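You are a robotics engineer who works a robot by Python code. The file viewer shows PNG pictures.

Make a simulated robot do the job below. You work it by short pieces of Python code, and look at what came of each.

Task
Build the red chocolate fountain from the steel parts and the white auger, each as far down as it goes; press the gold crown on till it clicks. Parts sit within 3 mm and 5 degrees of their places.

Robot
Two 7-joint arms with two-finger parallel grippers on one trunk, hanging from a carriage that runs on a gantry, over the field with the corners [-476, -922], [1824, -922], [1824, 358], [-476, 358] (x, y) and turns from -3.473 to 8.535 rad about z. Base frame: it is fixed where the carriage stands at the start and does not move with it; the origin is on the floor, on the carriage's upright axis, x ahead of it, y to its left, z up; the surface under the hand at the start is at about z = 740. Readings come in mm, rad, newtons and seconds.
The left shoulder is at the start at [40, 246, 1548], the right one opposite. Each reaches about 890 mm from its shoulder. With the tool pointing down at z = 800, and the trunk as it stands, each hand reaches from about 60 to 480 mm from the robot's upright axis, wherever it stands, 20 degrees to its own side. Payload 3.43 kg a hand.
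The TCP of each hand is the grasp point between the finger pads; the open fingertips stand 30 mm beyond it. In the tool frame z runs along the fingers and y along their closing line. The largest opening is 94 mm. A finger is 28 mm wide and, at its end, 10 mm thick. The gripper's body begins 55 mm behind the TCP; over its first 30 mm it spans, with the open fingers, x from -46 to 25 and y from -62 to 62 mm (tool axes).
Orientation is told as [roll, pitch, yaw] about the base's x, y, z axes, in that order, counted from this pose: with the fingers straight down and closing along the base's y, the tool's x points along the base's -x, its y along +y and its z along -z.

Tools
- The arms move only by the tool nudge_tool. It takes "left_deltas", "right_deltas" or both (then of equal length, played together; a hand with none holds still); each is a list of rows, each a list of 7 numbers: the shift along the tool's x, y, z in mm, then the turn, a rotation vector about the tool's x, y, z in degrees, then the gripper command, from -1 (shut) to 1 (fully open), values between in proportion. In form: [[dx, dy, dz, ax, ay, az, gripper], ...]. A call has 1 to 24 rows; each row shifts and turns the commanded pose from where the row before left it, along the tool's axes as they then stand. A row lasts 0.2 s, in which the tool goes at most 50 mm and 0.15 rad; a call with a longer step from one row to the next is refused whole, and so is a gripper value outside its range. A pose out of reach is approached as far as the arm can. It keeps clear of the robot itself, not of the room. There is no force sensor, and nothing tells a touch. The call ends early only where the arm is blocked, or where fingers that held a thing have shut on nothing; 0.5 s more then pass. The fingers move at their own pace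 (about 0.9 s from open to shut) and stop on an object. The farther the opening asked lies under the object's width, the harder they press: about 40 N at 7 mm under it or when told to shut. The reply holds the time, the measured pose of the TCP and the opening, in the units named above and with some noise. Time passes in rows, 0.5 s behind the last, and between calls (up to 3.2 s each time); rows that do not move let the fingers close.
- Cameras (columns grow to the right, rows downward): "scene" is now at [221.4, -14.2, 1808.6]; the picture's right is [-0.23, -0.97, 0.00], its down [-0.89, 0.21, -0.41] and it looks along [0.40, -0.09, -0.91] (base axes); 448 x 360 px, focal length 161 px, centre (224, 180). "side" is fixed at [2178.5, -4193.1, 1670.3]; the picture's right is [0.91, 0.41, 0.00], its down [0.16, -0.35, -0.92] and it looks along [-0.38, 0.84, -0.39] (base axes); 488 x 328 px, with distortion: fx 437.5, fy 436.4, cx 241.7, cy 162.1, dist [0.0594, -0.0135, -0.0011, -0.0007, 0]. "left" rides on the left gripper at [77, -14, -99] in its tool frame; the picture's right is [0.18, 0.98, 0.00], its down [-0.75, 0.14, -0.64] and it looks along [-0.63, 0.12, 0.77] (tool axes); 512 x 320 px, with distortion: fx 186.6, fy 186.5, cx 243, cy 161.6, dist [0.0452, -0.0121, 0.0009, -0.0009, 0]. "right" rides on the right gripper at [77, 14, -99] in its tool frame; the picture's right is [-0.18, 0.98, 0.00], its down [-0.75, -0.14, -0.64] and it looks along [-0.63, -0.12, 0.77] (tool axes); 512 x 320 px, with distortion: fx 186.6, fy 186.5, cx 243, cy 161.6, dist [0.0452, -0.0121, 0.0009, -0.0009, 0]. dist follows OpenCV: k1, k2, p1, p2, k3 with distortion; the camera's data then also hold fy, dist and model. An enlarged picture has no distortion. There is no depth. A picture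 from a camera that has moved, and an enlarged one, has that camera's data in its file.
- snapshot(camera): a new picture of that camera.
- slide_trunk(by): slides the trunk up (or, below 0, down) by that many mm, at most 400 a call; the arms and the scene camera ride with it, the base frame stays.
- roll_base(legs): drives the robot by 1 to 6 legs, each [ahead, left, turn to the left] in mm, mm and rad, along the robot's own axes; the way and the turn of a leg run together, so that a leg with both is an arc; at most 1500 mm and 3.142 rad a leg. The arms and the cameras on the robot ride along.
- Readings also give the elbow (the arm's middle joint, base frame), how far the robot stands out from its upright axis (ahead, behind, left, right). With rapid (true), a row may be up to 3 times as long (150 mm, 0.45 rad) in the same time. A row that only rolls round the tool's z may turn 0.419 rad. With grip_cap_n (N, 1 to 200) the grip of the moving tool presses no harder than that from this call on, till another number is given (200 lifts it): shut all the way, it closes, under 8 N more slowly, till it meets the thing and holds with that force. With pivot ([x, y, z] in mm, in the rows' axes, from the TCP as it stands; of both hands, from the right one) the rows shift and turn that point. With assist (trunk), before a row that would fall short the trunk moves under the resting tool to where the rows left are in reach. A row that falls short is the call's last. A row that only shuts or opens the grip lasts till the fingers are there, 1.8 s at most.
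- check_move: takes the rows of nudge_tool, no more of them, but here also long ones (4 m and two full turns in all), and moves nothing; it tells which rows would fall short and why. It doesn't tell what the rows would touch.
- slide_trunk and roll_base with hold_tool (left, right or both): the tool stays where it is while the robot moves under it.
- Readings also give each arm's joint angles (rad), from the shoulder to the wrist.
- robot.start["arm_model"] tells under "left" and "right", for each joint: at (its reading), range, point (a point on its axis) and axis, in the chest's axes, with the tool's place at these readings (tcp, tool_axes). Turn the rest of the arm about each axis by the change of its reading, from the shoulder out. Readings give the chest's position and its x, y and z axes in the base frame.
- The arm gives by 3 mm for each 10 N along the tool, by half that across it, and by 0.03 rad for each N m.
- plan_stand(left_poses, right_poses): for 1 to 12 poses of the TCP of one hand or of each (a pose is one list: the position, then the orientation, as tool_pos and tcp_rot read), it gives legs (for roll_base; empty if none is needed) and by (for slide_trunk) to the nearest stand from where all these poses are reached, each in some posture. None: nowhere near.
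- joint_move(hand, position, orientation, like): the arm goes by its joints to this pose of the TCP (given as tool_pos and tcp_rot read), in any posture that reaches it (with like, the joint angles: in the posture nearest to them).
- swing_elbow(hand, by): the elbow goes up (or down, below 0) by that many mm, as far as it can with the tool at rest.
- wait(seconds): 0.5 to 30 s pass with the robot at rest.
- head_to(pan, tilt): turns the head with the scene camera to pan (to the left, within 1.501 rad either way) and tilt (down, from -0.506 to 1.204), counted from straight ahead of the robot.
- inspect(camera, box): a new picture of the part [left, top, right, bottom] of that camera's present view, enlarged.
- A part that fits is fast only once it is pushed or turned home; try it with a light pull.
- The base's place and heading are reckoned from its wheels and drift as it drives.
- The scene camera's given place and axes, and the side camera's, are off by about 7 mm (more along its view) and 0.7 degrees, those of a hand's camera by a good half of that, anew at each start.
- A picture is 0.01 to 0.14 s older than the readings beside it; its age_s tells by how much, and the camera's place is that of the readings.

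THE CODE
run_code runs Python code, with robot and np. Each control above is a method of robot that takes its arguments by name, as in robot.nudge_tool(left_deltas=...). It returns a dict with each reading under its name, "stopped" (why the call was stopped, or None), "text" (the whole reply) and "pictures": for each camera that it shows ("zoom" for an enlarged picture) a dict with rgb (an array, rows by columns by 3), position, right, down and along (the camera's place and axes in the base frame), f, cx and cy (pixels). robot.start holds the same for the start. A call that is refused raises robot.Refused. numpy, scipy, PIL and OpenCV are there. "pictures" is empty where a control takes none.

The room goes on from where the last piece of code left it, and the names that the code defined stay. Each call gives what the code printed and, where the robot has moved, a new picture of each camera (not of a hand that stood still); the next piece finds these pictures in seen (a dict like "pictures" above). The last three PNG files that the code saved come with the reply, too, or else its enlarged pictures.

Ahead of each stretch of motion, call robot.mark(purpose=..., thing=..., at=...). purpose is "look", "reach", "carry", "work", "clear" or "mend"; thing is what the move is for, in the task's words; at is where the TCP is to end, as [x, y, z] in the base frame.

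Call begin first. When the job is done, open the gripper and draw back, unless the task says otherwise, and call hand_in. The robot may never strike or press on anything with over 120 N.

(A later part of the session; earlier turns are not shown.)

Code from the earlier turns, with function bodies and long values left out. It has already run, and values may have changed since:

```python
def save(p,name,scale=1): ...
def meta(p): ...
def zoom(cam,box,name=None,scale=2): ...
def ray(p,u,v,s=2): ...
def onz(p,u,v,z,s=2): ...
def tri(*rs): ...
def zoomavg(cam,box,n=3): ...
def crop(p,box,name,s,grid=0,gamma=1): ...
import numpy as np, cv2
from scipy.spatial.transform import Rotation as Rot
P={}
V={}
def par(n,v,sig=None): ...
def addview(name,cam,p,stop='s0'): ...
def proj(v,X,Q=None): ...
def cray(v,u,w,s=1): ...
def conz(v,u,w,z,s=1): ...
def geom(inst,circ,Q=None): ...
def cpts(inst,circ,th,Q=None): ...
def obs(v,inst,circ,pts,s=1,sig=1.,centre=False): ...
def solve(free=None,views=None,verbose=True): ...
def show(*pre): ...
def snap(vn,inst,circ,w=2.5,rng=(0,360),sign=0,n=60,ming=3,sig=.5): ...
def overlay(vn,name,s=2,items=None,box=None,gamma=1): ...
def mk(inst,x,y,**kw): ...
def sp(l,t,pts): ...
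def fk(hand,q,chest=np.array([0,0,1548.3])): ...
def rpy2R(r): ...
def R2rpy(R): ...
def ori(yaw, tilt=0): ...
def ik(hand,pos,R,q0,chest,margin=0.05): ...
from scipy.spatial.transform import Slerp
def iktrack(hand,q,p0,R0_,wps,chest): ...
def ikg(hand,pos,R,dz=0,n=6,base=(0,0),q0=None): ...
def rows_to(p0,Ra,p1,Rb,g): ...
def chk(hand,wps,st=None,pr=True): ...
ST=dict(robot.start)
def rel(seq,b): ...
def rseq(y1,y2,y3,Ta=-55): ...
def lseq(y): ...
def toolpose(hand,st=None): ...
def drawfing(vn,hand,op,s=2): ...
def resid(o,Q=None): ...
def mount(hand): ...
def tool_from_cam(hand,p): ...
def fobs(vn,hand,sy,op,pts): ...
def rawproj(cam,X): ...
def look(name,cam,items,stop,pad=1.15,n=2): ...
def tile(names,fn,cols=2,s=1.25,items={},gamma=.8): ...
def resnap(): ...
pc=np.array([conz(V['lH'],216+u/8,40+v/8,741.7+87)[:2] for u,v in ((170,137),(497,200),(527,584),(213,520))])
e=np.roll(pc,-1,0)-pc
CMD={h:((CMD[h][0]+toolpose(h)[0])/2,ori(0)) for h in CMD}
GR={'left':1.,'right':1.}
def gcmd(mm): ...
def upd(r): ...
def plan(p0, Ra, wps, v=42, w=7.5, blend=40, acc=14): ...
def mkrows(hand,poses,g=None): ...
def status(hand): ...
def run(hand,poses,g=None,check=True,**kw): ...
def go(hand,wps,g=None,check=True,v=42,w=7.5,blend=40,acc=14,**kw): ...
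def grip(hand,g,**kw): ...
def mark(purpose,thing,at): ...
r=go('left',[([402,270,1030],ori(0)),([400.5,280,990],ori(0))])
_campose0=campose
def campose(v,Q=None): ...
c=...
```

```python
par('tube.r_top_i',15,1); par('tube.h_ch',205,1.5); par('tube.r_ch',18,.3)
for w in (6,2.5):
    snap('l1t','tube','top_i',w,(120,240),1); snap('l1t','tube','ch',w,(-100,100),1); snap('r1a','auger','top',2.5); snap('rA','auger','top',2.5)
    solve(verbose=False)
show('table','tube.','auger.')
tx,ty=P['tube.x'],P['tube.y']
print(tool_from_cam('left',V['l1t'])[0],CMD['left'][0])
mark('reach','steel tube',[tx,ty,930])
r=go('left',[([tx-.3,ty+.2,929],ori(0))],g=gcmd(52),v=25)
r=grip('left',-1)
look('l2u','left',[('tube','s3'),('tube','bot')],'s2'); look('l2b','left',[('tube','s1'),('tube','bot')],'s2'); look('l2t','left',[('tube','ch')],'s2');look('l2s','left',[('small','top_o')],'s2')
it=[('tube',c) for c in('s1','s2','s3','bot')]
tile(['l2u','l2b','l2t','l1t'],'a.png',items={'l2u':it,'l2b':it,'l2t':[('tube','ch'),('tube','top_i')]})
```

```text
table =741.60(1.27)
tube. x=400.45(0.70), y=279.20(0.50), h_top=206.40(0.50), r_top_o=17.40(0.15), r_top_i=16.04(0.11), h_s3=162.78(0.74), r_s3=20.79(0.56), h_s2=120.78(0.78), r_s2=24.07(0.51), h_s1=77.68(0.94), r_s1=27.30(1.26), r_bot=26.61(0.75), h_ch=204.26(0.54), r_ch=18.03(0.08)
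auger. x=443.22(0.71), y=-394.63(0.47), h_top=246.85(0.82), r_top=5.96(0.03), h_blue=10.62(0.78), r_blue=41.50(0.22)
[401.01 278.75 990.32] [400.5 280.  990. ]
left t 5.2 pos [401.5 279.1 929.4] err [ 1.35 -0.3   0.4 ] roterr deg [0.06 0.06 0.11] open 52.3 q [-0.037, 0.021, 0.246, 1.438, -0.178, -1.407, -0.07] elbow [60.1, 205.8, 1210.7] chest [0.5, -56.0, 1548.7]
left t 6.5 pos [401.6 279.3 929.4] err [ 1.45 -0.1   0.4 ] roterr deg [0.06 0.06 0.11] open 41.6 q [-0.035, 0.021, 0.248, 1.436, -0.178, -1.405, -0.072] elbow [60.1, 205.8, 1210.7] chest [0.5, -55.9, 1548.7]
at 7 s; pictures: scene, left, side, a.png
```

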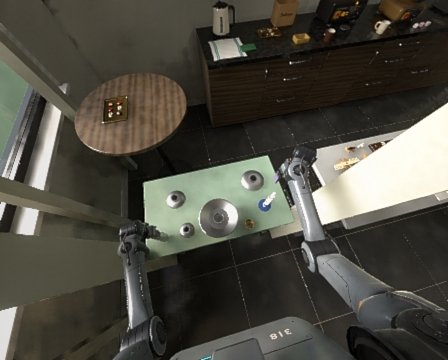

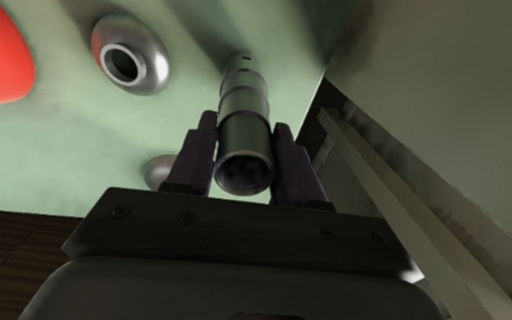

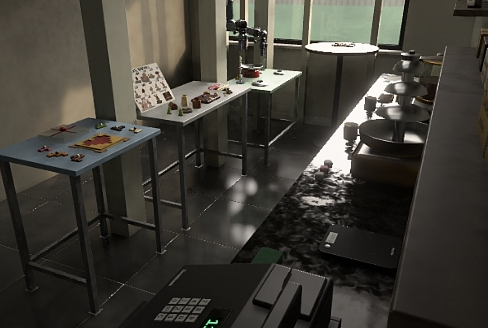

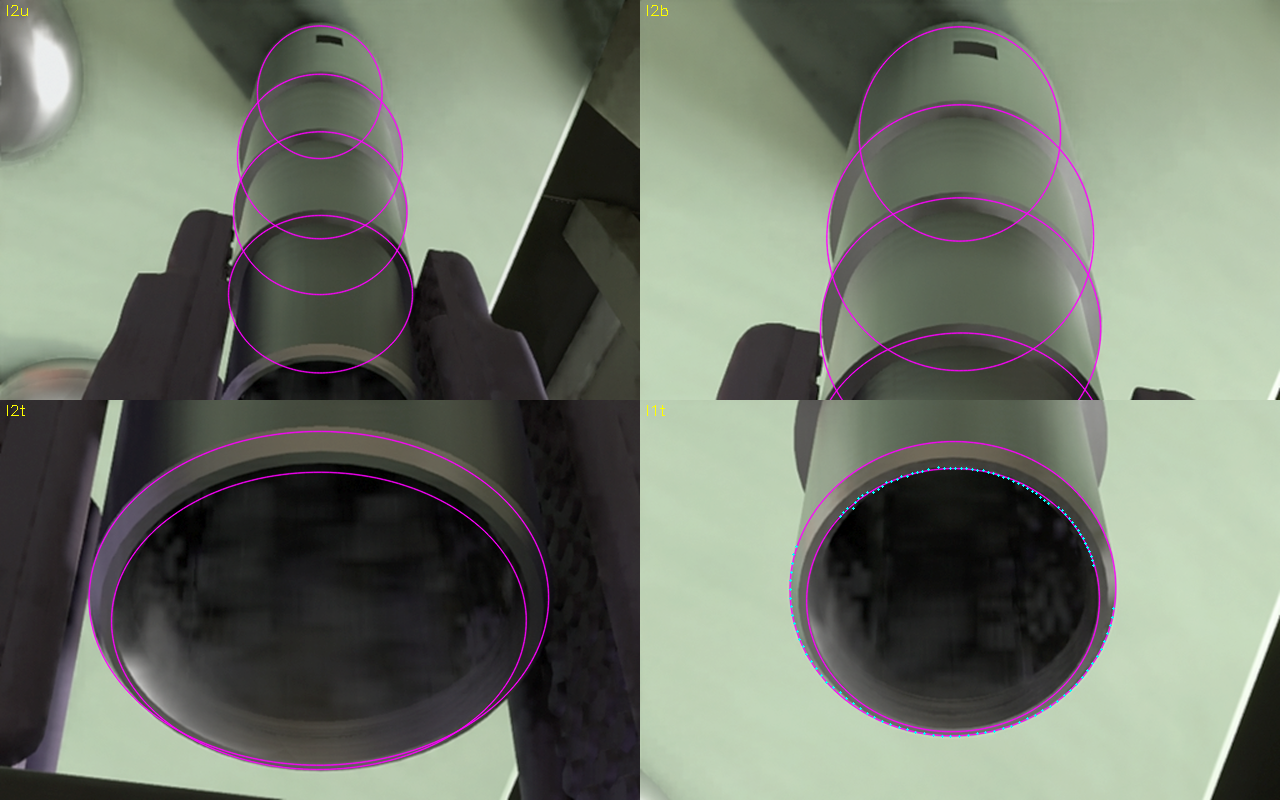

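```python
mark('mend','steel tube',[400,279.4,938])
p=CMD['left'][0]; R=ori(0)
r=grip('left',gcmd(48))
r=run('left',[(p+[-.3,0,4],R),(p+[-.6,0,9],R)])
r=grip('left',-1)
look('l3u','left',[('tube','s3'),('tube','bot')],'s3'); look('l3b','left',[('tube','s1'),('tube','bot')],'s3'); look('l3t','left',[('tube','ch')],'s3');look('l3s','left',[('small','top_o')],'s3')
tile(['l3u','l3b','l3t','l3s'],'a.png',items={'l3u':it,'l3b':it,'l3t':[('tube','ch'),('tube','top_i')],'l3s':[('small','top_o')]})
print(tool_from_cam('left',V['l3t'])[0],tool_from_cam('left',V['l2t'])[0])
```

```text
left t 7.3 pos [401.5 279.4 929.4] err [1.35 0.   0.4 ] roterr deg [-0.06  0.06  0.11] open 47.5 q [-0.035, 0.019, 0.251, 1.436, -0.18, -1.405, -0.073] elbow [60.1, 205.8, 1210.7] chest [0.5, -56.0, 1548.7]
left t 8.1 pos [400.5 279.9 939.2] err [0.95 0.5  1.2 ] roterr deg [-0.06 -0.    0.11] open 47.5 q [-0.042, 0.012, 0.257, 1.473, -0.185, -1.433, -0.073] elbow [55.7, 202.4, 1206.5] chest [0.5, -56.0, 1548.7]
left t 8.9 pos [400.4 279.9 939. ] err [0.85 0.5  1.  ] roterr deg [-0.06  0.06  0.11] open 35.9 q [-0.042, 0.014, 0.257, 1.473, -0.185, -1.433, -0.073] elbow [55.7, 202.4, 1206.5] chest [0.5, -56.0, 1548.7]
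[399.34 280.52 938.38] [399.7  279.38 928.84]
at 9 s; pictures: scene, left, side, a.png
```

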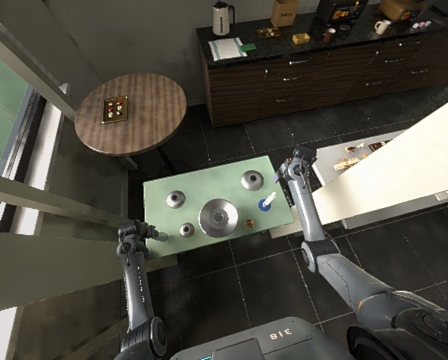

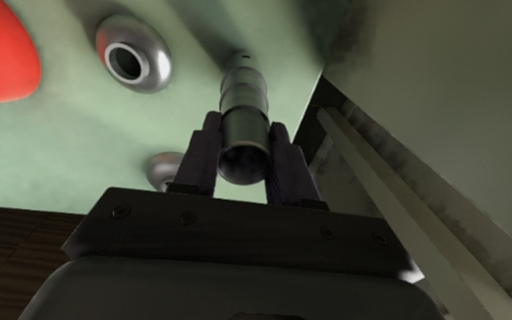

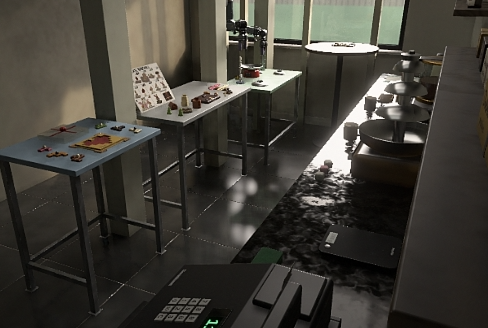

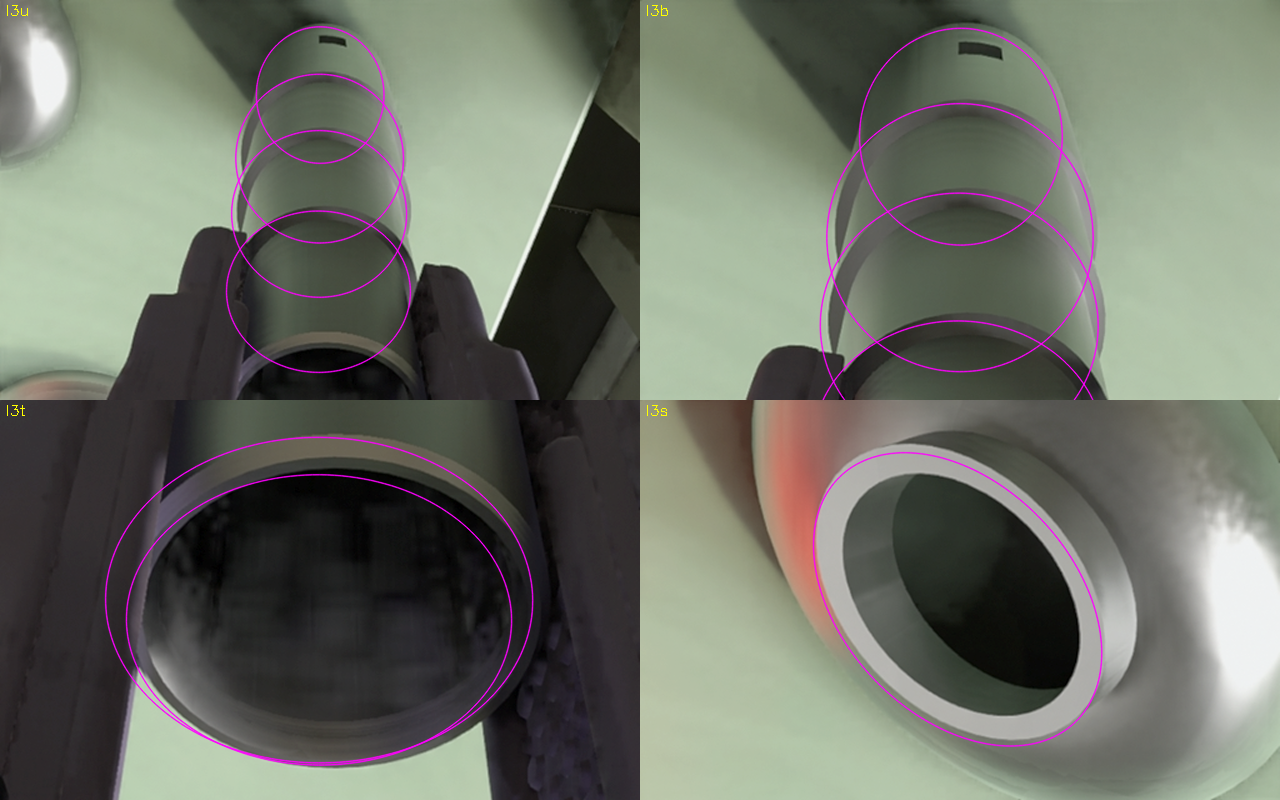

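```python
for w in (8,3,1.5):
    for s_ in('l2s','l3s'): snap(s_,'small','top_i',w,(0,360),1); snap(s_,'small','top_o',w,(20,250),-1)
    solve(verbose=False)
show('table','left.','left@s2','left@s3','base.')
bx,by=P['base.x'],P['base.y']
mark('carry','steel tube',[bx,by,1013])
r=go('left',[([399.6,279.4,1020],R),([407,150,1066],R),([bx-.6,by,1066],R),([bx-.6,by,1044],R)],blend=[40,50,12])
look('l4u','left',[('base','sock_o'),ST['left_tool_pos']],'s4',pad=1.3); look('l4b','left',[('base','sock_o')],'s4'); look('l4r','left',[('base','rim')],'s4');look('l4f','left',[('base','floor')],'s4');look('l4s','left',[('small','top_o')],'s4');look('l4g','left',[('big','top_o')],'s4')
def inst(name,x,y,z0,sp=3,st=1):
    par(name+'.x',x,sp);par(name+'.y',y,sp);par(name+'.z0',z0,sp);par(name+'.tx',0,st);par(name+'.ty',0,st)
inst('tube#4',bx,by,P['table']+106)
look('l4t','left',[('tube#4','ch')],'s4'); look('d4','side',[('base','rim'),('tube#4','ch')],'s4',n=4); look('s4b','scene',[('base','rim')],'s4')
it=[('tube#4',c) for c in('s1','s2','s3','bot','ch')]+[('base',c) for c in('sock_o','sock_i','floor','rim')]
tile(['l4u','l4b','l4r','l4t','d4','s4b'],'a.png',items={k:it for k in ['l4u','l4r','l4t','d4']})
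```

```text
table =741.89(1.11)
left. p0=-0.72(0.21), r0=0.34(0.09), p1=0.46(0.44), r1=-0.07(0.07), p2=3.54(1.06), r2=0.12(0.06)
left@s2 .p0=0.15(0.36), .r0=-0.02(0.07), .p1=0.11(0.36), .r1=0.03(0.07), .p2=0.20(0.38), .r2=-0.00(0.07)
left@s3 .p0=-0.50(0.37), .r0=-0.04(0.07), .p1=0.13(0.36), .r1=-0.03(0.07), .p2=0.34(0.38), .r2=-0.03(0.07)
base. x=418.21(0.64), y=-76.20(0.40), h_rim=108.91(0.47), r_rim=115.62(0.17), h_floor=75.16(0.57), r_floor=61.89(0.11), h_sock=97.23(0.53), r_sock_o=31.89(0.08), r_sock_i=28.41(0.08), h_pin=88.53(1.06), r_pin=4.00(20.00)
left t 12.1 pos [ 417.1  -76.1 1045.6] err [-0.51  0.1   1.6 ] roterr deg [-0.06  0.06  0.11] open 35.9 q [0.166, -0.12, -0.6, 1.487, -0.019, -1.689, 0.63] elbow [119.1, 133.7, 1223.0] chest [0.4, -55.9, 1548.7]
at 12 s; pictures: scene, left, side, a.png
```

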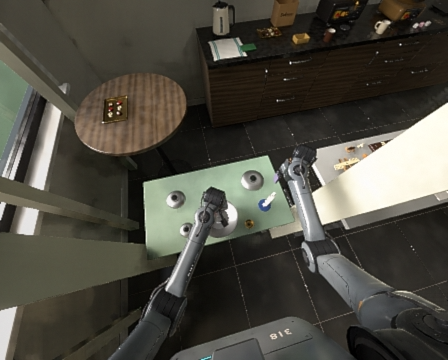

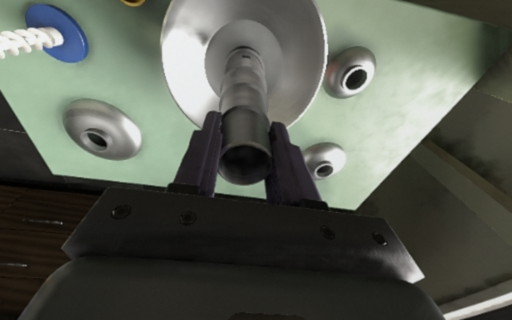

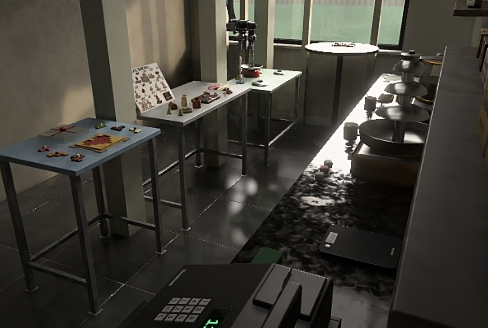

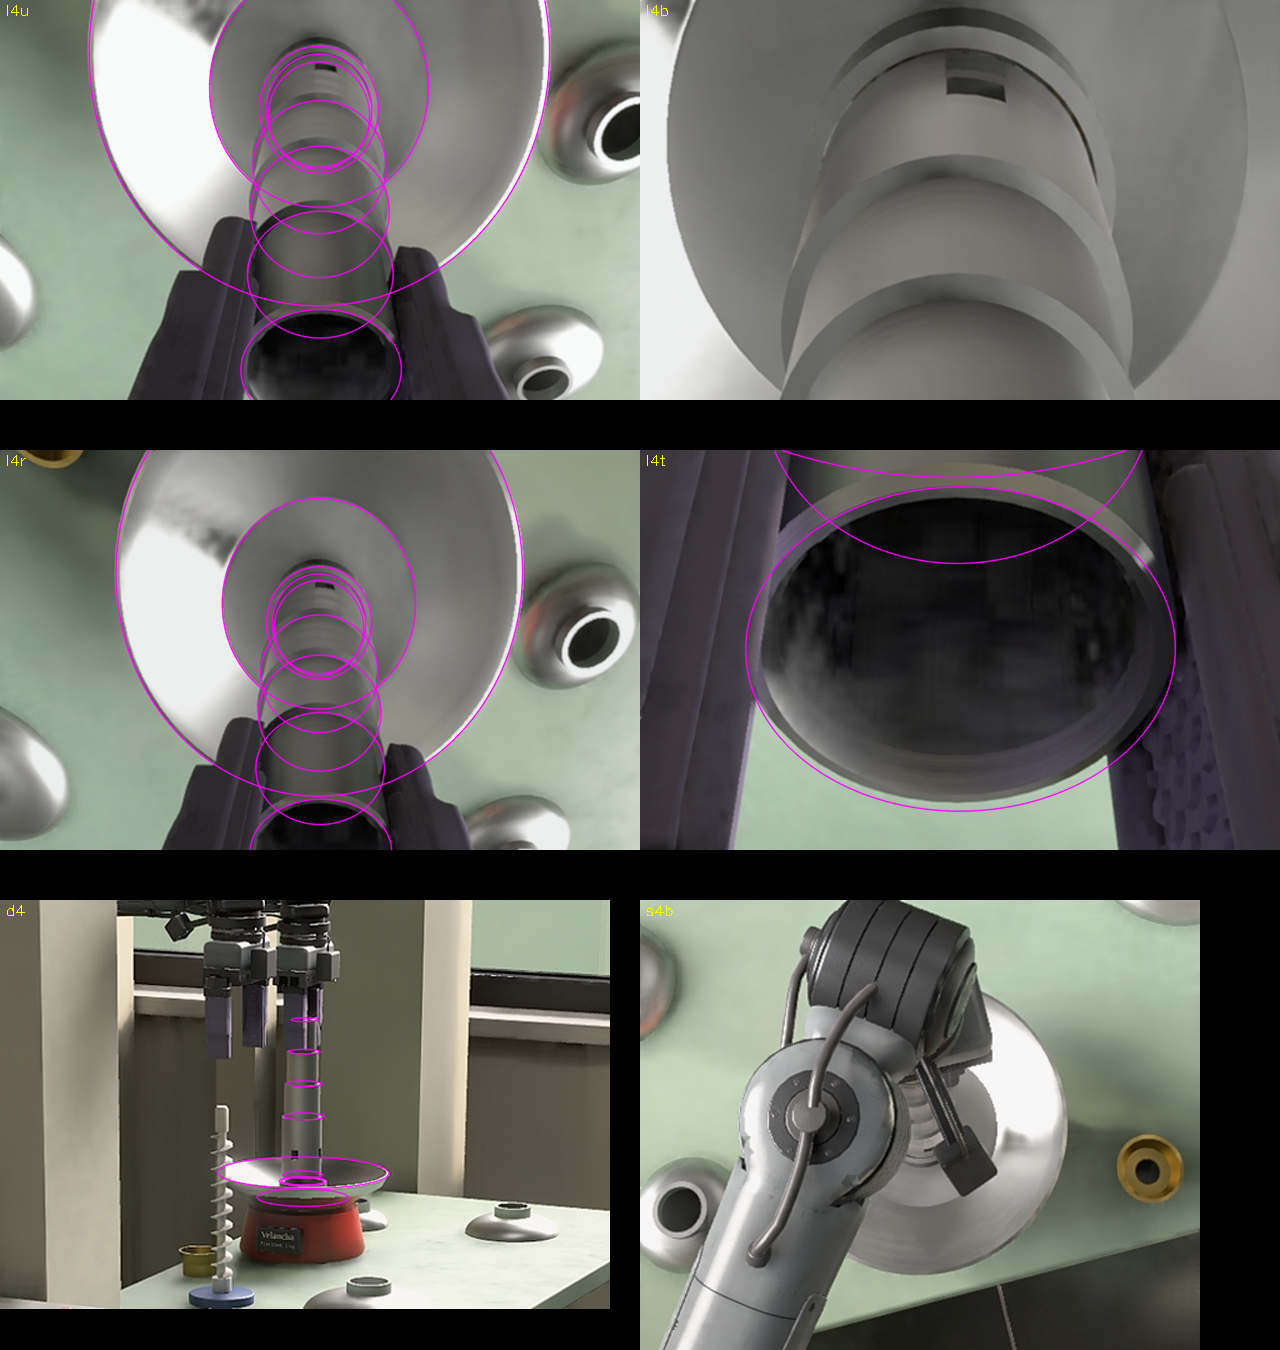

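```python
for n,r_ in (('s1',27),('s2',24),('s3',21),('bot',27)): par('tube.r_'+n,r_,.06)
P['tube#4.x']-=1.3
for w in (5,2.5,1.5):
    snap('l4f','base','floor',w,(50,310)); snap('l4b','base','floor',w,(50,310)); snap('l4b','base','sock_o',w,(120,240),-1)
    snap('l4s','small','top_i',w,(170,340),1); snap('l4g','big','top_i',w,(50,220),1)
    snap('l4t','tube#4','top_i',w*2,(120,240),1); snap('l4t','tube#4','ch',w*2,(-50,50),1)
    for c in('s1','s2','s3'):
        snap('l4b','tube#4',c,w,(110,250),1); snap('l1u','tube',c,min(w,2),(100,260),1,ming=2)
    solve(verbose=False)
show('table','left.','left@s4','base.','tube.','tube#4')
print('offset',P['base.x']-P['tube#4.x'],P['base.y']-P['tube#4.y'], tool_from_cam('left',V['l4t'])[0])
tile(['l4f','l4t','l1u','l4g'],'a.png'); overlay('l4b','b.png',3,[('tube#4','bot'),('base','sock_i')],box=(100,0,420,320))
overlay('d4','c.png',7,[('tube#4',c) for c in('s1','s2','s3','bot','ch')]+[('base','rim')],box=(165,80,320,240))
```

```text
table =741.52(1.13)
left. p0=-0.72(0.17), r0=0.34(0.07), p1=0.45(0.42), r1=-0.07(0.05), p2=3.99(1.15), r2=0.13(0.05)
left@s4 .p0=0.02(0.35), .r0=-0.01(0.06), .p1=0.37(0.35), .r1=0.04(0.05), .p2=0.33(0.31), .r2=0.01(0.05)
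base. x=418.26(0.69), y=-76.14(0.33), h_rim=108.75(0.45), r_rim=115.69(0.17), h_floor=74.96(0.50), r_floor=61.87(0.09), h_sock=96.96(0.47), r_sock_o=31.94(0.06), r_sock_i=28.42(0.08), h_pin=88.28(1.03), r_pin=4.00(20.00)
tube. x=399.70(0.71), y=279.36(0.35), h_top=206.60(0.44), r_top_o=17.39(0.15), r_top_i=15.94(0.07), h_s3=162.74(0.52), r_s3=21.00(0.05), h_s2=120.87(0.59), r_s2=24.00(0.05), h_s1=77.53(0.59), r_s1=27.00(0.05), r_bot=27.00(0.06), h_ch=204.73(0.45), r_ch=17.97(0.08)
tube#4 .x=419.51(0.69), .y=-77.00(0.62), .z0=848.95(1.11), .tx=-1.06(0.09), .ty=0.03(0.16)
offset -1.25070830175855 0.8592669710845513 [ 415.59  -76.84 1044.72]
at 12 s; pictures: a.png, b.png, c.png
```

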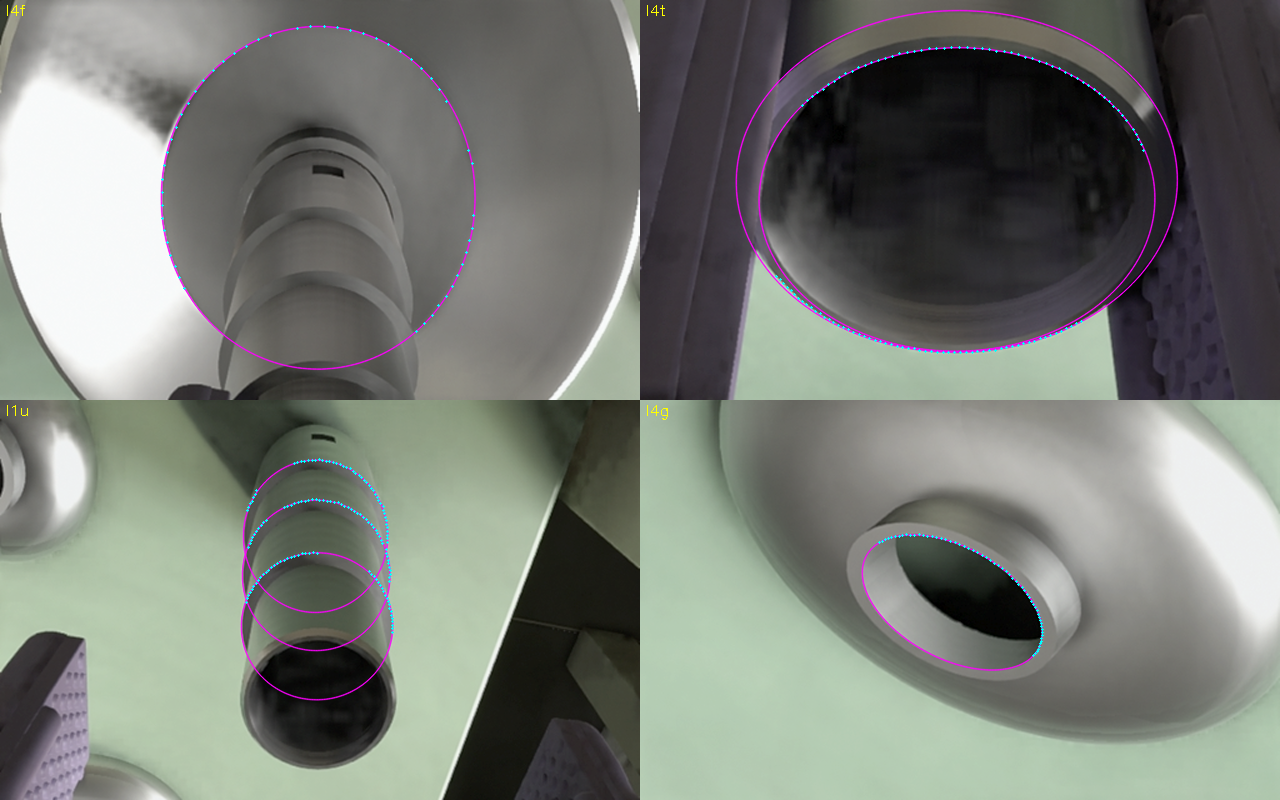

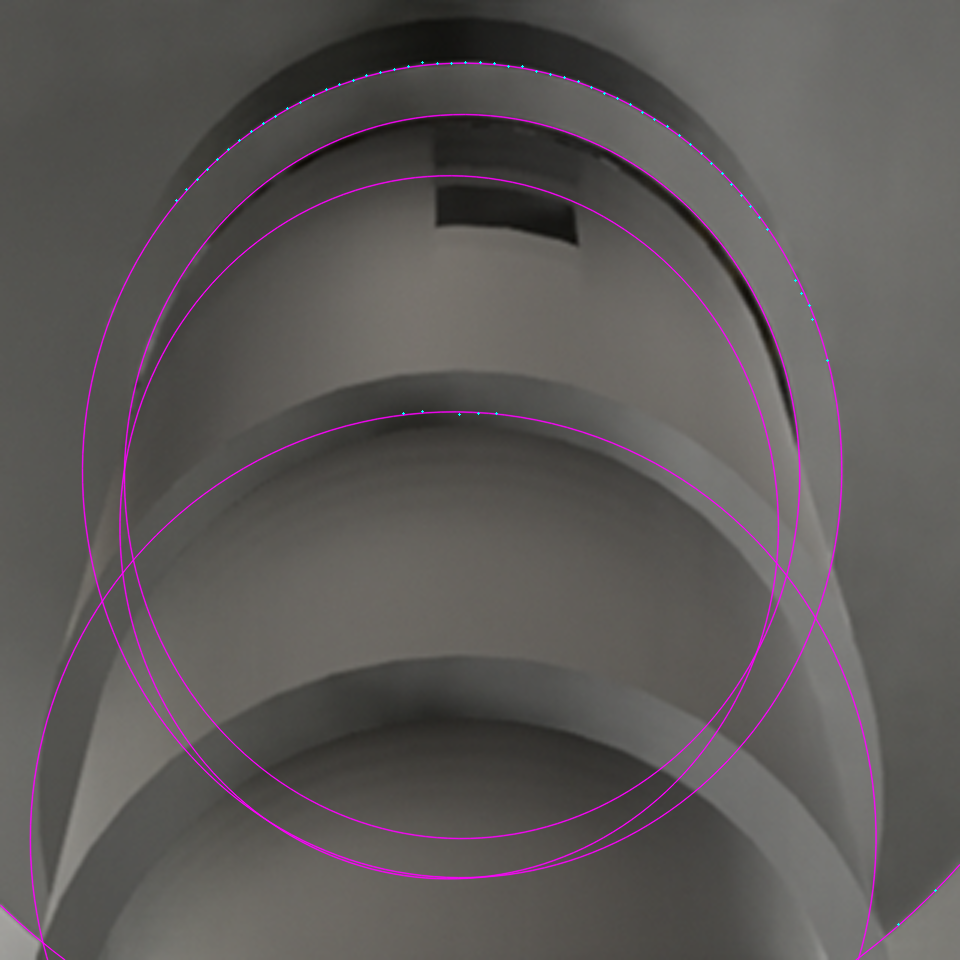

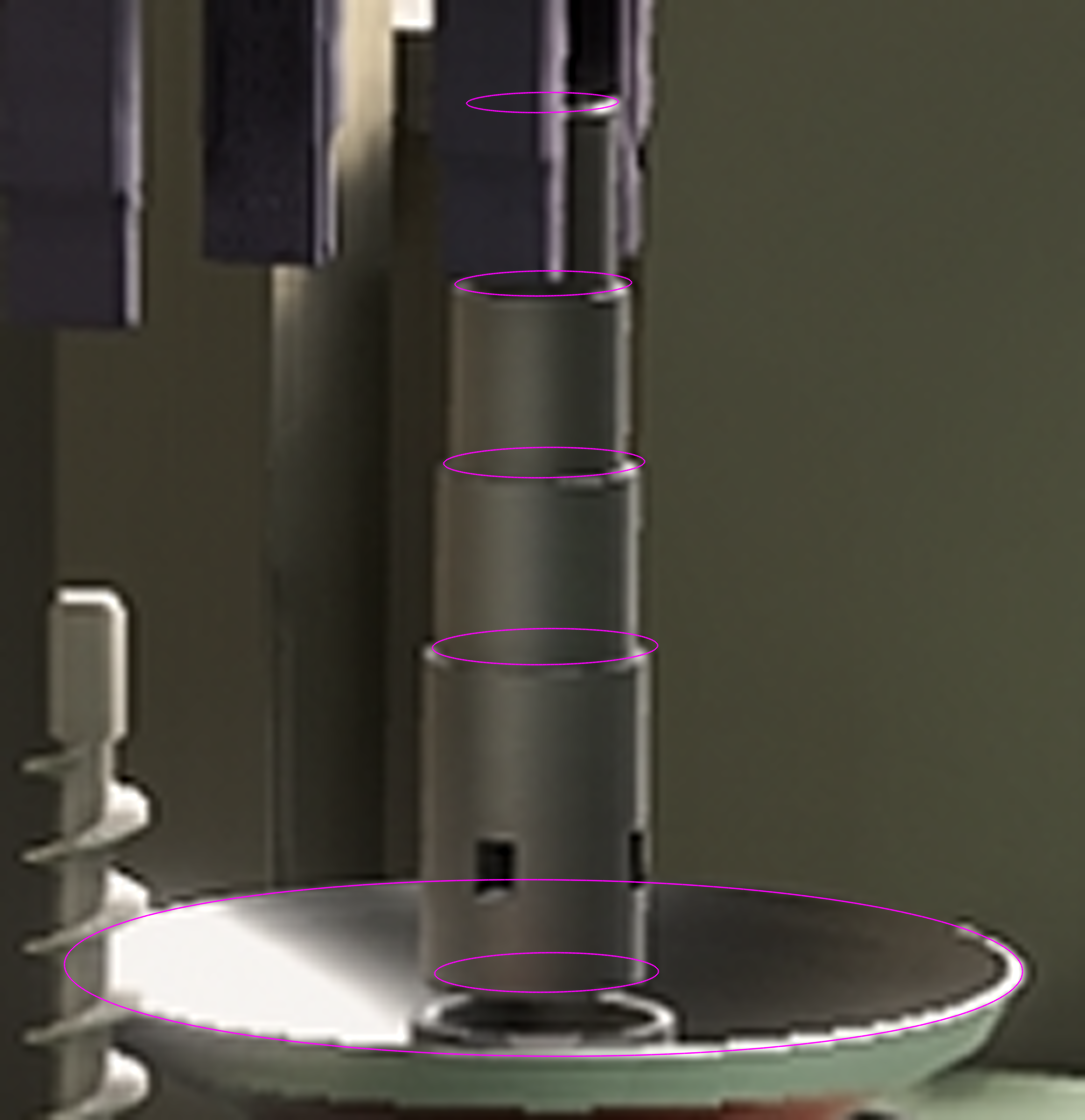

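```python
P['tube#4.x']=415.8;P['tube#4.y']=-76.6;P['tube#4.tx']=0;P['tube#4.ty']=0;P['tube#4.z0']=848.4
for w in (4,2.5,1.5):
    for c in('s1','s2','s3'):
        snap('l4b','tube#4',c,w,(110,250),0,ming=2); snap('l4f','tube#4',c,w,(110,250),0,ming=2)
    solve(verbose=False)
show('table','left.','left@s4','base.','tube.','tube#4')
print('offset',P['base.x']-P['tube#4.x'],P['base.y']-P['tube#4.y'], tool_from_cam('left',V['l4t'])[0])
overlay('l4b','b.png',3,[('tube#4','bot'),('base','sock_i')],box=(100,0,420,320))
overlay('d4','c.png',7,[('tube#4',c) for c in('s1','s2','s3','bot','ch')]+[('base','rim'),('base','sock_o')],box=(165,80,320,240))
```

```text
table =741.25(1.12)
left. p0=-0.72(0.17), r0=0.35(0.07), p1=0.47(0.44), r1=-0.07(0.05), p2=4.19(1.13), r2=0.13(0.05)
left@s4 .p0=-0.02(0.35), .r0=-0.02(0.06), .p1=0.38(0.35), .r1=0.03(0.05), .p2=0.37(0.31), .r2=-0.00(0.05)
base. x=418.40(0.66), y=-76.21(0.31), h_rim=108.81(0.44), r_rim=115.70(0.17), h_floor=74.98(0.49), r_floor=61.88(0.09), h_sock=96.99(0.46), r_sock_o=31.95(0.06), r_sock_i=28.43(0.07), h_pin=88.31(1.03), r_pin=4.00(20.00)
tube. x=399.84(0.67), y=279.44(0.33), h_top=206.48(0.44), r_top_o=17.42(0.15), r_top_i=15.87(0.07), h_s3=162.90(0.47), r_s3=20.99(0.05), h_s2=120.79(0.48), r_s2=23.97(0.05), h_s1=76.61(0.57), r_s1=27.00(0.05), r_bot=27.00(0.06), h_ch=205.12(0.45), r_ch=17.87(0.09)
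tube#4 .x=416.38(0.66), .y=-76.98(0.32), .z0=848.90(1.12), .tx=-0.21(0.09), .ty=0.02(0.06)
offset 2.0180269510148037 0.7657546281440517 [ 415.59  -76.84 1044.72]
at 12 s; pictures: b.png, c.png
```

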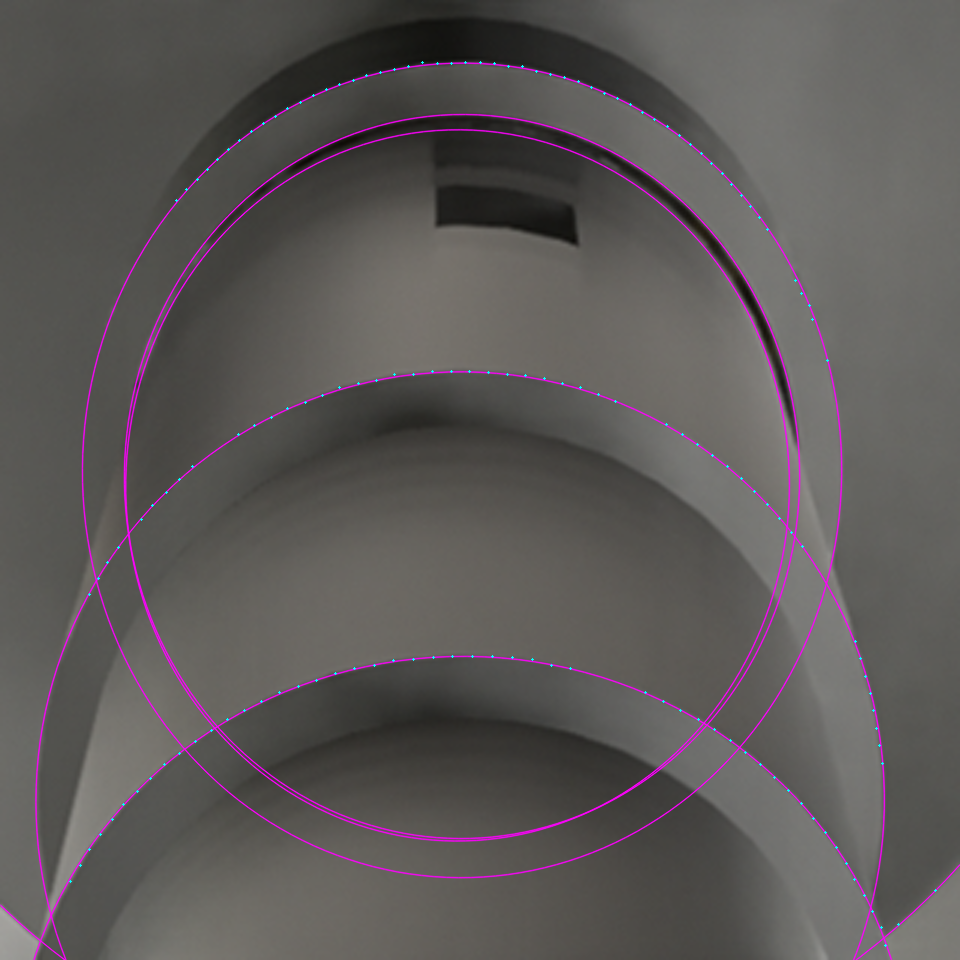

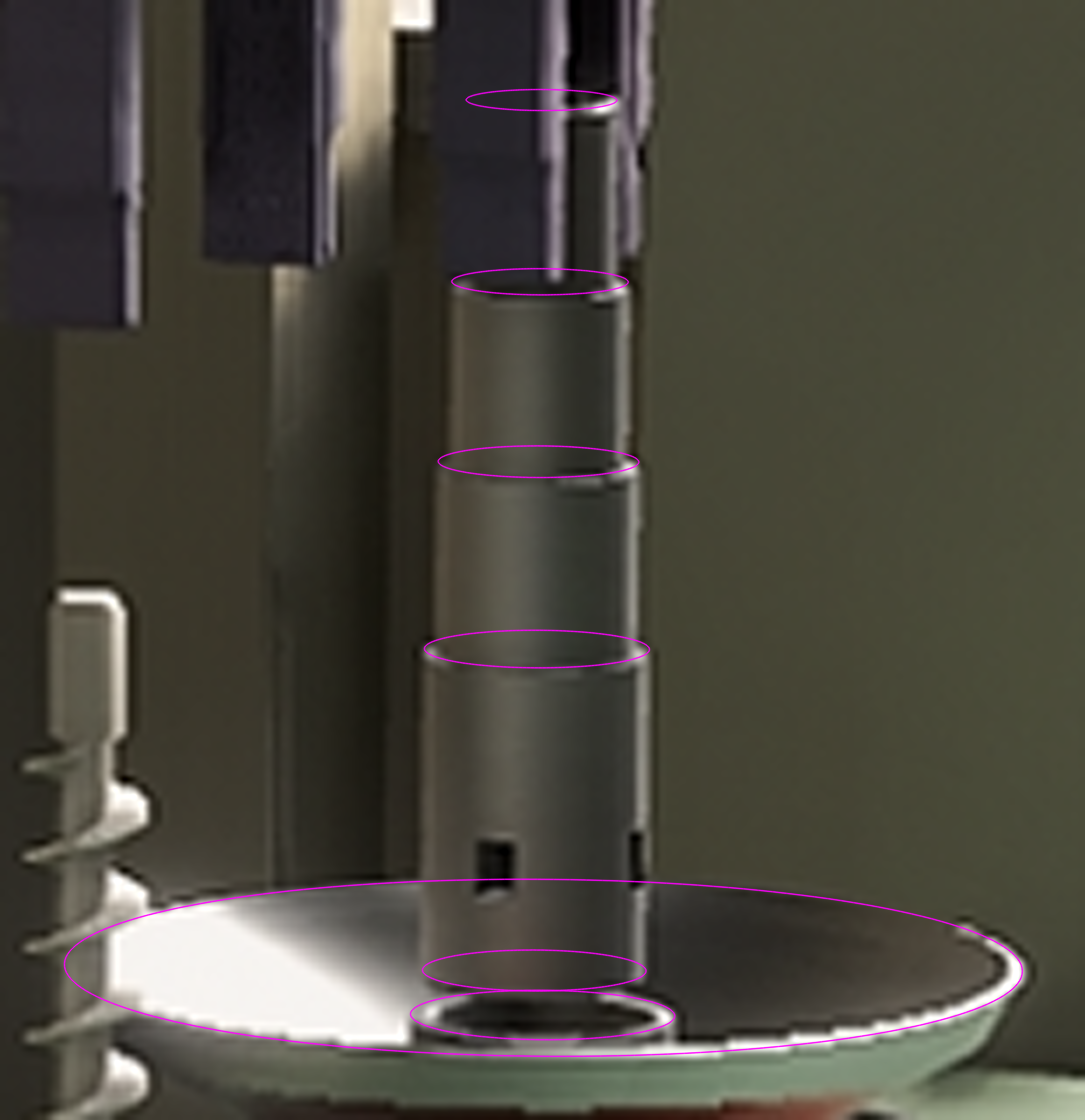

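```python
p=CMD['left'][0]+[1.6,.6,0]
mark('carry','steel tube',[p[0],p[1],1012])
r=run('left',[(np.array([p[0],p[1],z]),R) for z in (1041,1037,1034,1031,1026,1020,1015,1012,1010)])
inst('tube#5',P['base.x'],P['base.y'],P['table']+75)
look('l5f','left',[('base','floor')],'s5');look('l5t','left',[('tube#5','ch')],'s5'); look('d5','side',[('base','rim'),('tube#4','ch')],'s5',n=4)
print(tool_from_cam('left',V['l5t'])[0])
it=[('tube#5',c) for c in('s1','s2','s3','ch')]+[('base',c) for c in('sock_o','floor')]
overlay('l5f','b.png',2,it); overlay('d5','c.png',6,it,box=(165,80,320,240))
```

```text
left t 14.2 pos [ 420.   -75.6 1014.5] err [ 0.79 -0.    4.5 ] roterr deg [-0.    0.23  0.06] open 35.9 q [0.176, -0.124, -0.593, 1.389, -0.017, -1.607, 0.623] elbow [122.3, 133.9, 1223.6] chest [0.5, -55.9, 1548.9]
[ 420.67  -75.75 1014.02]
at 14 s; pictures: scene, left, side, b.png, c.png
```

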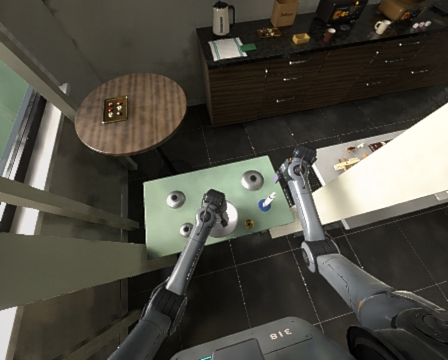

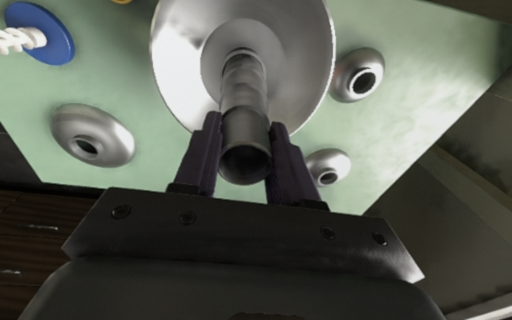

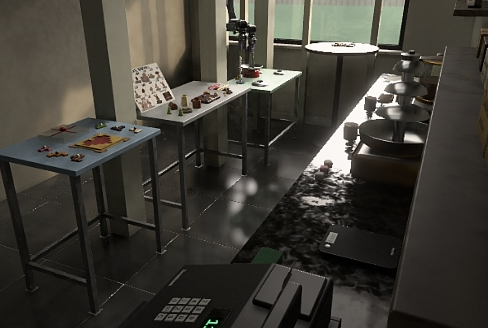

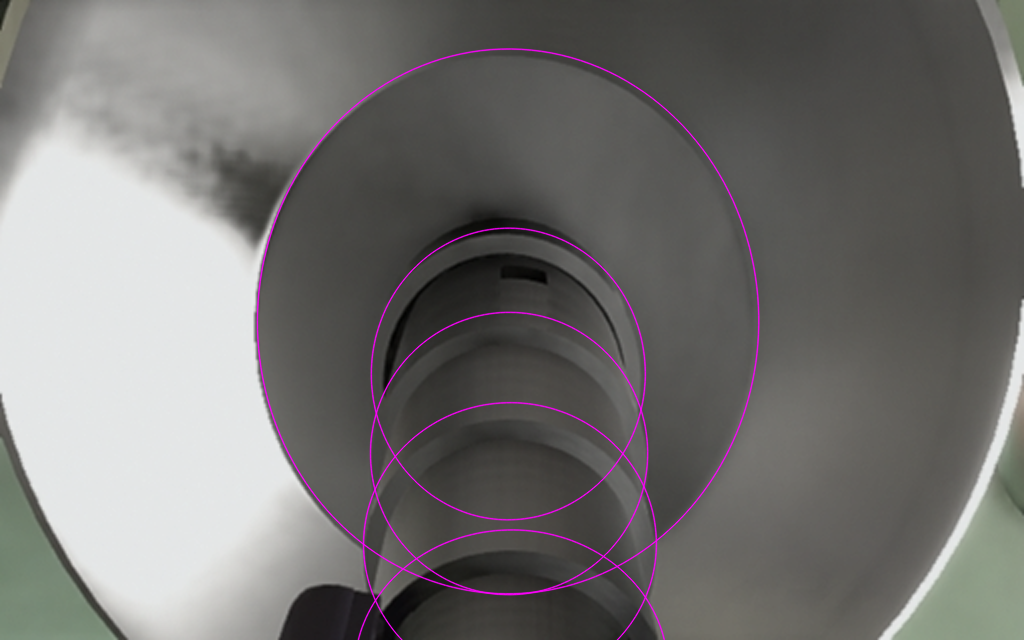

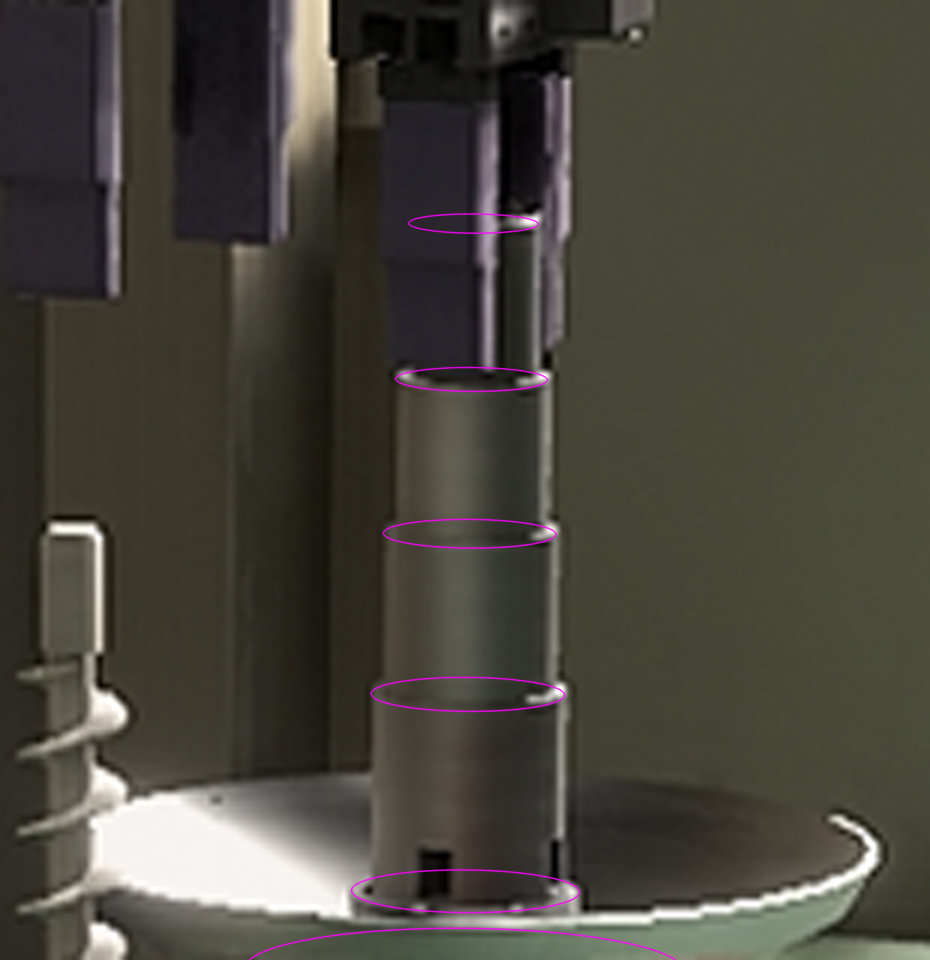

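```python
p=CMD['left'][0].copy()
mark('clear','steel tube',[418.5,-76,1068])
p1=np.array([418.6,-75.9,1013.])
g=gcmd(68)
poses=[(p1,R),(p1,R)]+plan(p1,R,[([418.6,-75.9,1068],R)],v=25)
r=run('left',poses,g=[-1]+[g]*(len(poses)-1))
inst('tube#6',P['base.x'],P['base.y'],P['table']+75,1,.3)
look('l6f','left',[('base','floor'),('tube#6','s3')],'s6');look('l6t','left',[('tube#6','ch')],'s6'); look('d6','side',[('base','rim'),('tube#4','ch')],'s6',n=4)
look('l6s','left',[('small','top_o')],'s6');look('l6g','left',[('big','top_o')],'s6')
for w in (4,2.5,1.5):
    snap('l6f','base','floor',w,(50,310)); snap('l6f','base','sock_o',w*.7,(120,240),-1)
    snap('l6s','small','top_i',w,(170,340),1); snap('l6g','big','top_i',w,(50,220),1)
    snap('l6t','tube#6','top_i',w*2,(120,240),1); snap('l6t','tube#6','ch',w*2,(-90,90),1)
    if w<4:
        for c in('s1','s2','s3'): snap('l6f','tube#6',c,w,(110,250),0,ming=2)
    solve(verbose=False)
show('table','left.','left@s6','base.','tube.','tube#6')
tile(['l6f','l6t','l6s','d6'],'a.png',items={'d6':[('tube#6',c) for c in('s1','s2','s3','ch')]})
```

```text
left t 16.2 pos [ 419.1  -74.7 1067. ] err [ 0.5  1.2 -1. ] roterr deg [-0.    0.23  0.06] open 67.5 q [0.175, -0.126, -0.593, 1.536, -0.014, -1.754, 0.62] elbow [124.0, 130.0, 1225.5] chest [0.5, -56.0, 1548.7]
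table =741.34(0.78)
left. p0=-0.69(0.16), r0=0.35(0.07), p1=0.38(0.40), r1=-0.09(0.05), p2=4.18(0.83), r2=0.14(0.05)
left@s6 .p0=-0.30(0.33), .r0=0.05(0.06), .p1=-0.20(0.36), .r1=-0.01(0.05), .p2=0.13(0.28), .r2=0.06(0.04)
base. x=418.30(0.51), y=-76.27(0.28), h_rim=108.78(0.43), r_rim=115.71(0.16), h_floor=75.02(0.48), r_floor=61.85(0.08), h_sock=97.00(0.45), r_sock_o=31.94(0.06), r_sock_i=28.42(0.07), h_pin=88.32(1.03), r_pin=4.00(20.00)
tube. x=399.75(0.54), y=279.37(0.33), h_top=206.44(0.43), r_top_o=17.40(0.15), r_top_i=15.98(0.06), h_s3=162.77(0.45), r_s3=21.01(0.05), h_s2=120.75(0.47), r_s2=23.98(0.05), h_s1=76.83(0.56), r_s1=27.00(0.05), r_bot=27.00(0.06), h_ch=205.40(0.43), r_ch=17.59(0.08)
tube#6 .x=419.21(0.50), .y=-74.55(0.34), .z0=816.64(0.74), .tx=-0.17(0.09), .ty=-0.35(0.08)
at 16 s; pictures: scene, left, side, a.png
```

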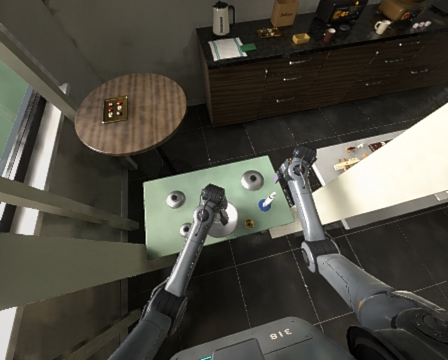

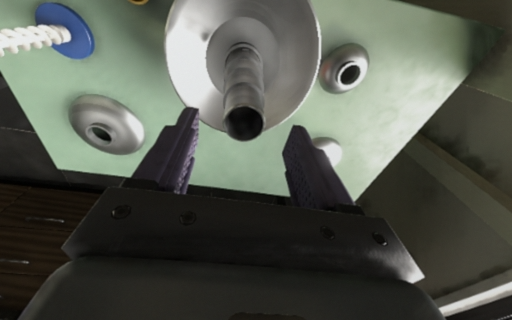

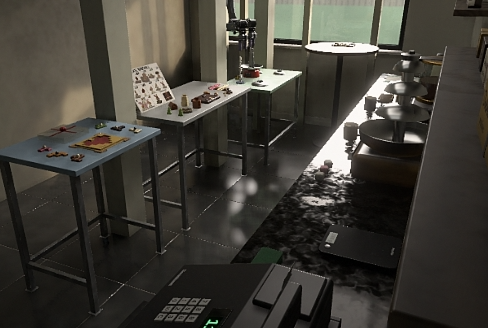

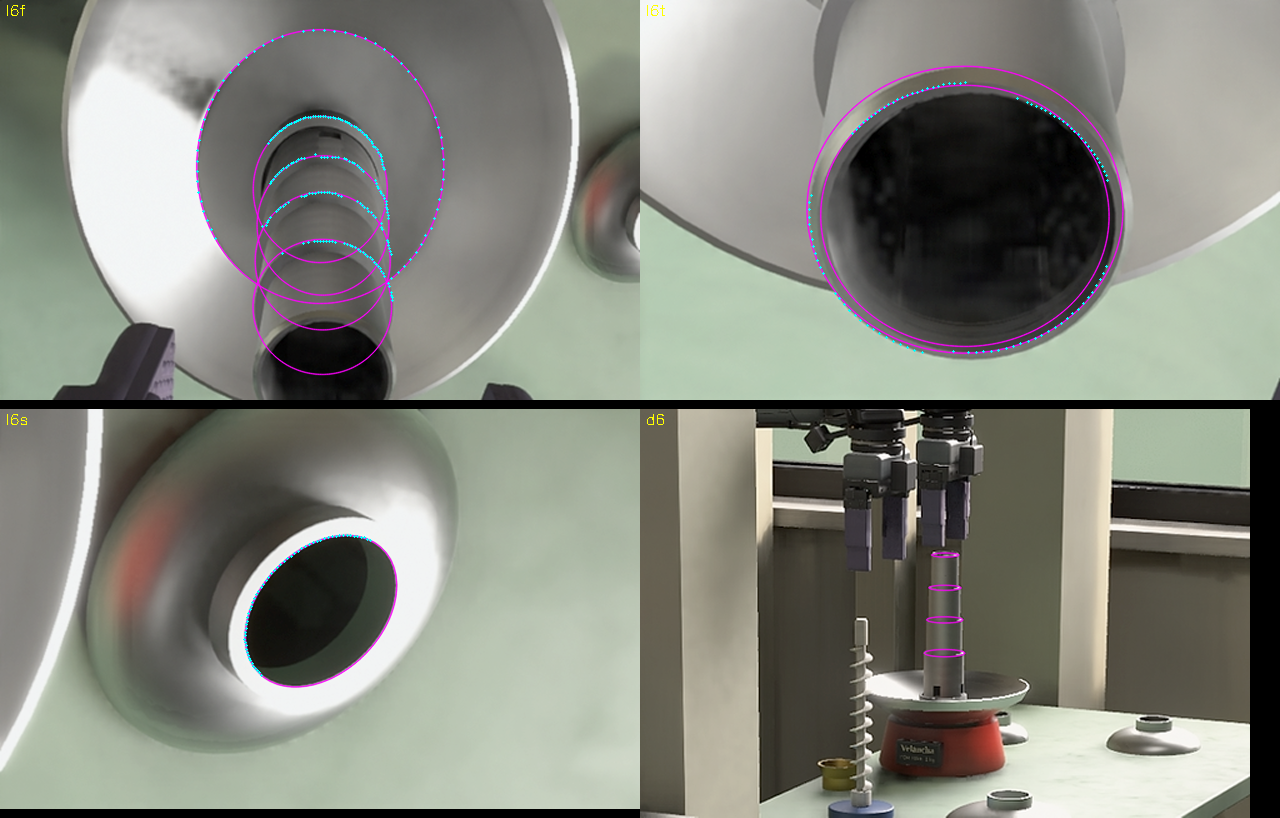

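```python
P.update({'tube#6.x':419.3,'tube#6.y':-75.1,'tube#6.tx':0,'tube#6.ty':0,'tube.r_ch':18,'tube.h_ch':204.5}); par('tube.r_ch',18,.05); par('tube.r_top_i',16,.05)
for w in (3,2):
    snap('l6t','tube#6','top_i',w,(120,240),1); snap('l6t','tube#6','ch',w,(-90,90),1); solve(verbose=False)
show('table','tube.','tube#6'); print(geom('tube#6','top_i')[0])
overlay('l6t','a.png',1.5)
T=-55
def hdir(yaw): return np.array([np.cos(np.radians(yaw)),np.sin(np.radians(yaw)),0])
yg=-35
gb=np.array([P['big.x'],P['big.y'],P['table']+P['big.h_neck']+1+28.7])-15*hdir(yg); print('grasp big',gb)
gm=np.array([P['mid.x'],P['mid.y'],P['table']+P['mid.h_neck']+3+30]); print('grasp mid',gm)
for DZ in (220,240):
    print(DZ)
    chk('left',[(gm+[0,0,DZ+30],ori(0)),(gm+[0,0,DZ],ori(0)),(gm+[0,0,DZ+10],ori(0)),([480,0,1095],ori(0)),([419,-75,1095],ori(0)),([419,-75,970],ori(0))])
    chk('right',[(gb+[0,0,DZ+30],ori(yg,T)),(gb+[0,0,DZ],ori(yg,T))])
    res=iktrack('right',ST['right_joint angles'],*CMD['right'],[(gb+[0,0,DZ+30],ori(yg,T)),(gb+[0,0,DZ],ori(yg,T))],np.array(ST['chest position']))
    print(res[-1]); print(fk('right',res[-1][0],np.array(ST['chest position'])-[0,0,DZ])[2])
```

```text
table =740.56(0.80)
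tube. x=400.08(0.56), y=279.55(0.33), h_top=206.61(0.43), r_top_o=17.43(0.15), r_top_i=15.97(0.04), h_s3=162.87(0.45), r_s3=21.01(0.05), h_s2=120.79(0.47), r_s2=23.98(0.04), h_s1=76.64(0.56), r_s1=27.00(0.05), r_bot=27.00(0.06), h_ch=204.96(0.42), r_ch=17.98(0.04)
tube#6 .x=418.97(0.53), .y=-75.18(0.33), .z0=816.80(0.75), .tx=0.03(0.08), .ty=0.04(0.07)
[ 419.08  -75.04 1023.42]
grasp big [ 626.27 -366.86  796.21]
grasp mid [630.08 178.47 796.6 ]
220
every row is in reach
every row is in reach
(array([ 0.31, -0.24,  0.2 ,  1.07,  0.58, -0.27, -0.14]), np.float64(0.0), array([ 171., -227., 1244.]))
[[  40.5  -229.2  1328.7 ]
 [  40.5  -302.2  1328.7 ]
 [  70.65 -277.88 1234.8 ]
 [ 170.79 -227.2  1023.51]
 [ 440.26 -233.09  931.81]
 [ 498.78 -277.51  905.16]
 [ 535.67 -303.43  873.66]]
240
every row is in reach
every row is in reach
(array([ 0.29, -0.23,  0.15,  1.15,  0.62, -0.33, -0.15]), np.float64(0.0), array([ 164., -229., 1240.]))
[[  40.5  -229.2  1308.7 ]
 [  40.5  -302.2  1308.7 ]
 [  68.65 -278.94 1213.91]
 [ 164.45 -229.2  1000.4 ]
 [ 439.46 -231.45  926.79]
 [ 498.78 -277.51  905.16]
 [ 535.67 -303.43  873.65]]
at 16 s; pictures: scene, side, a.png
```

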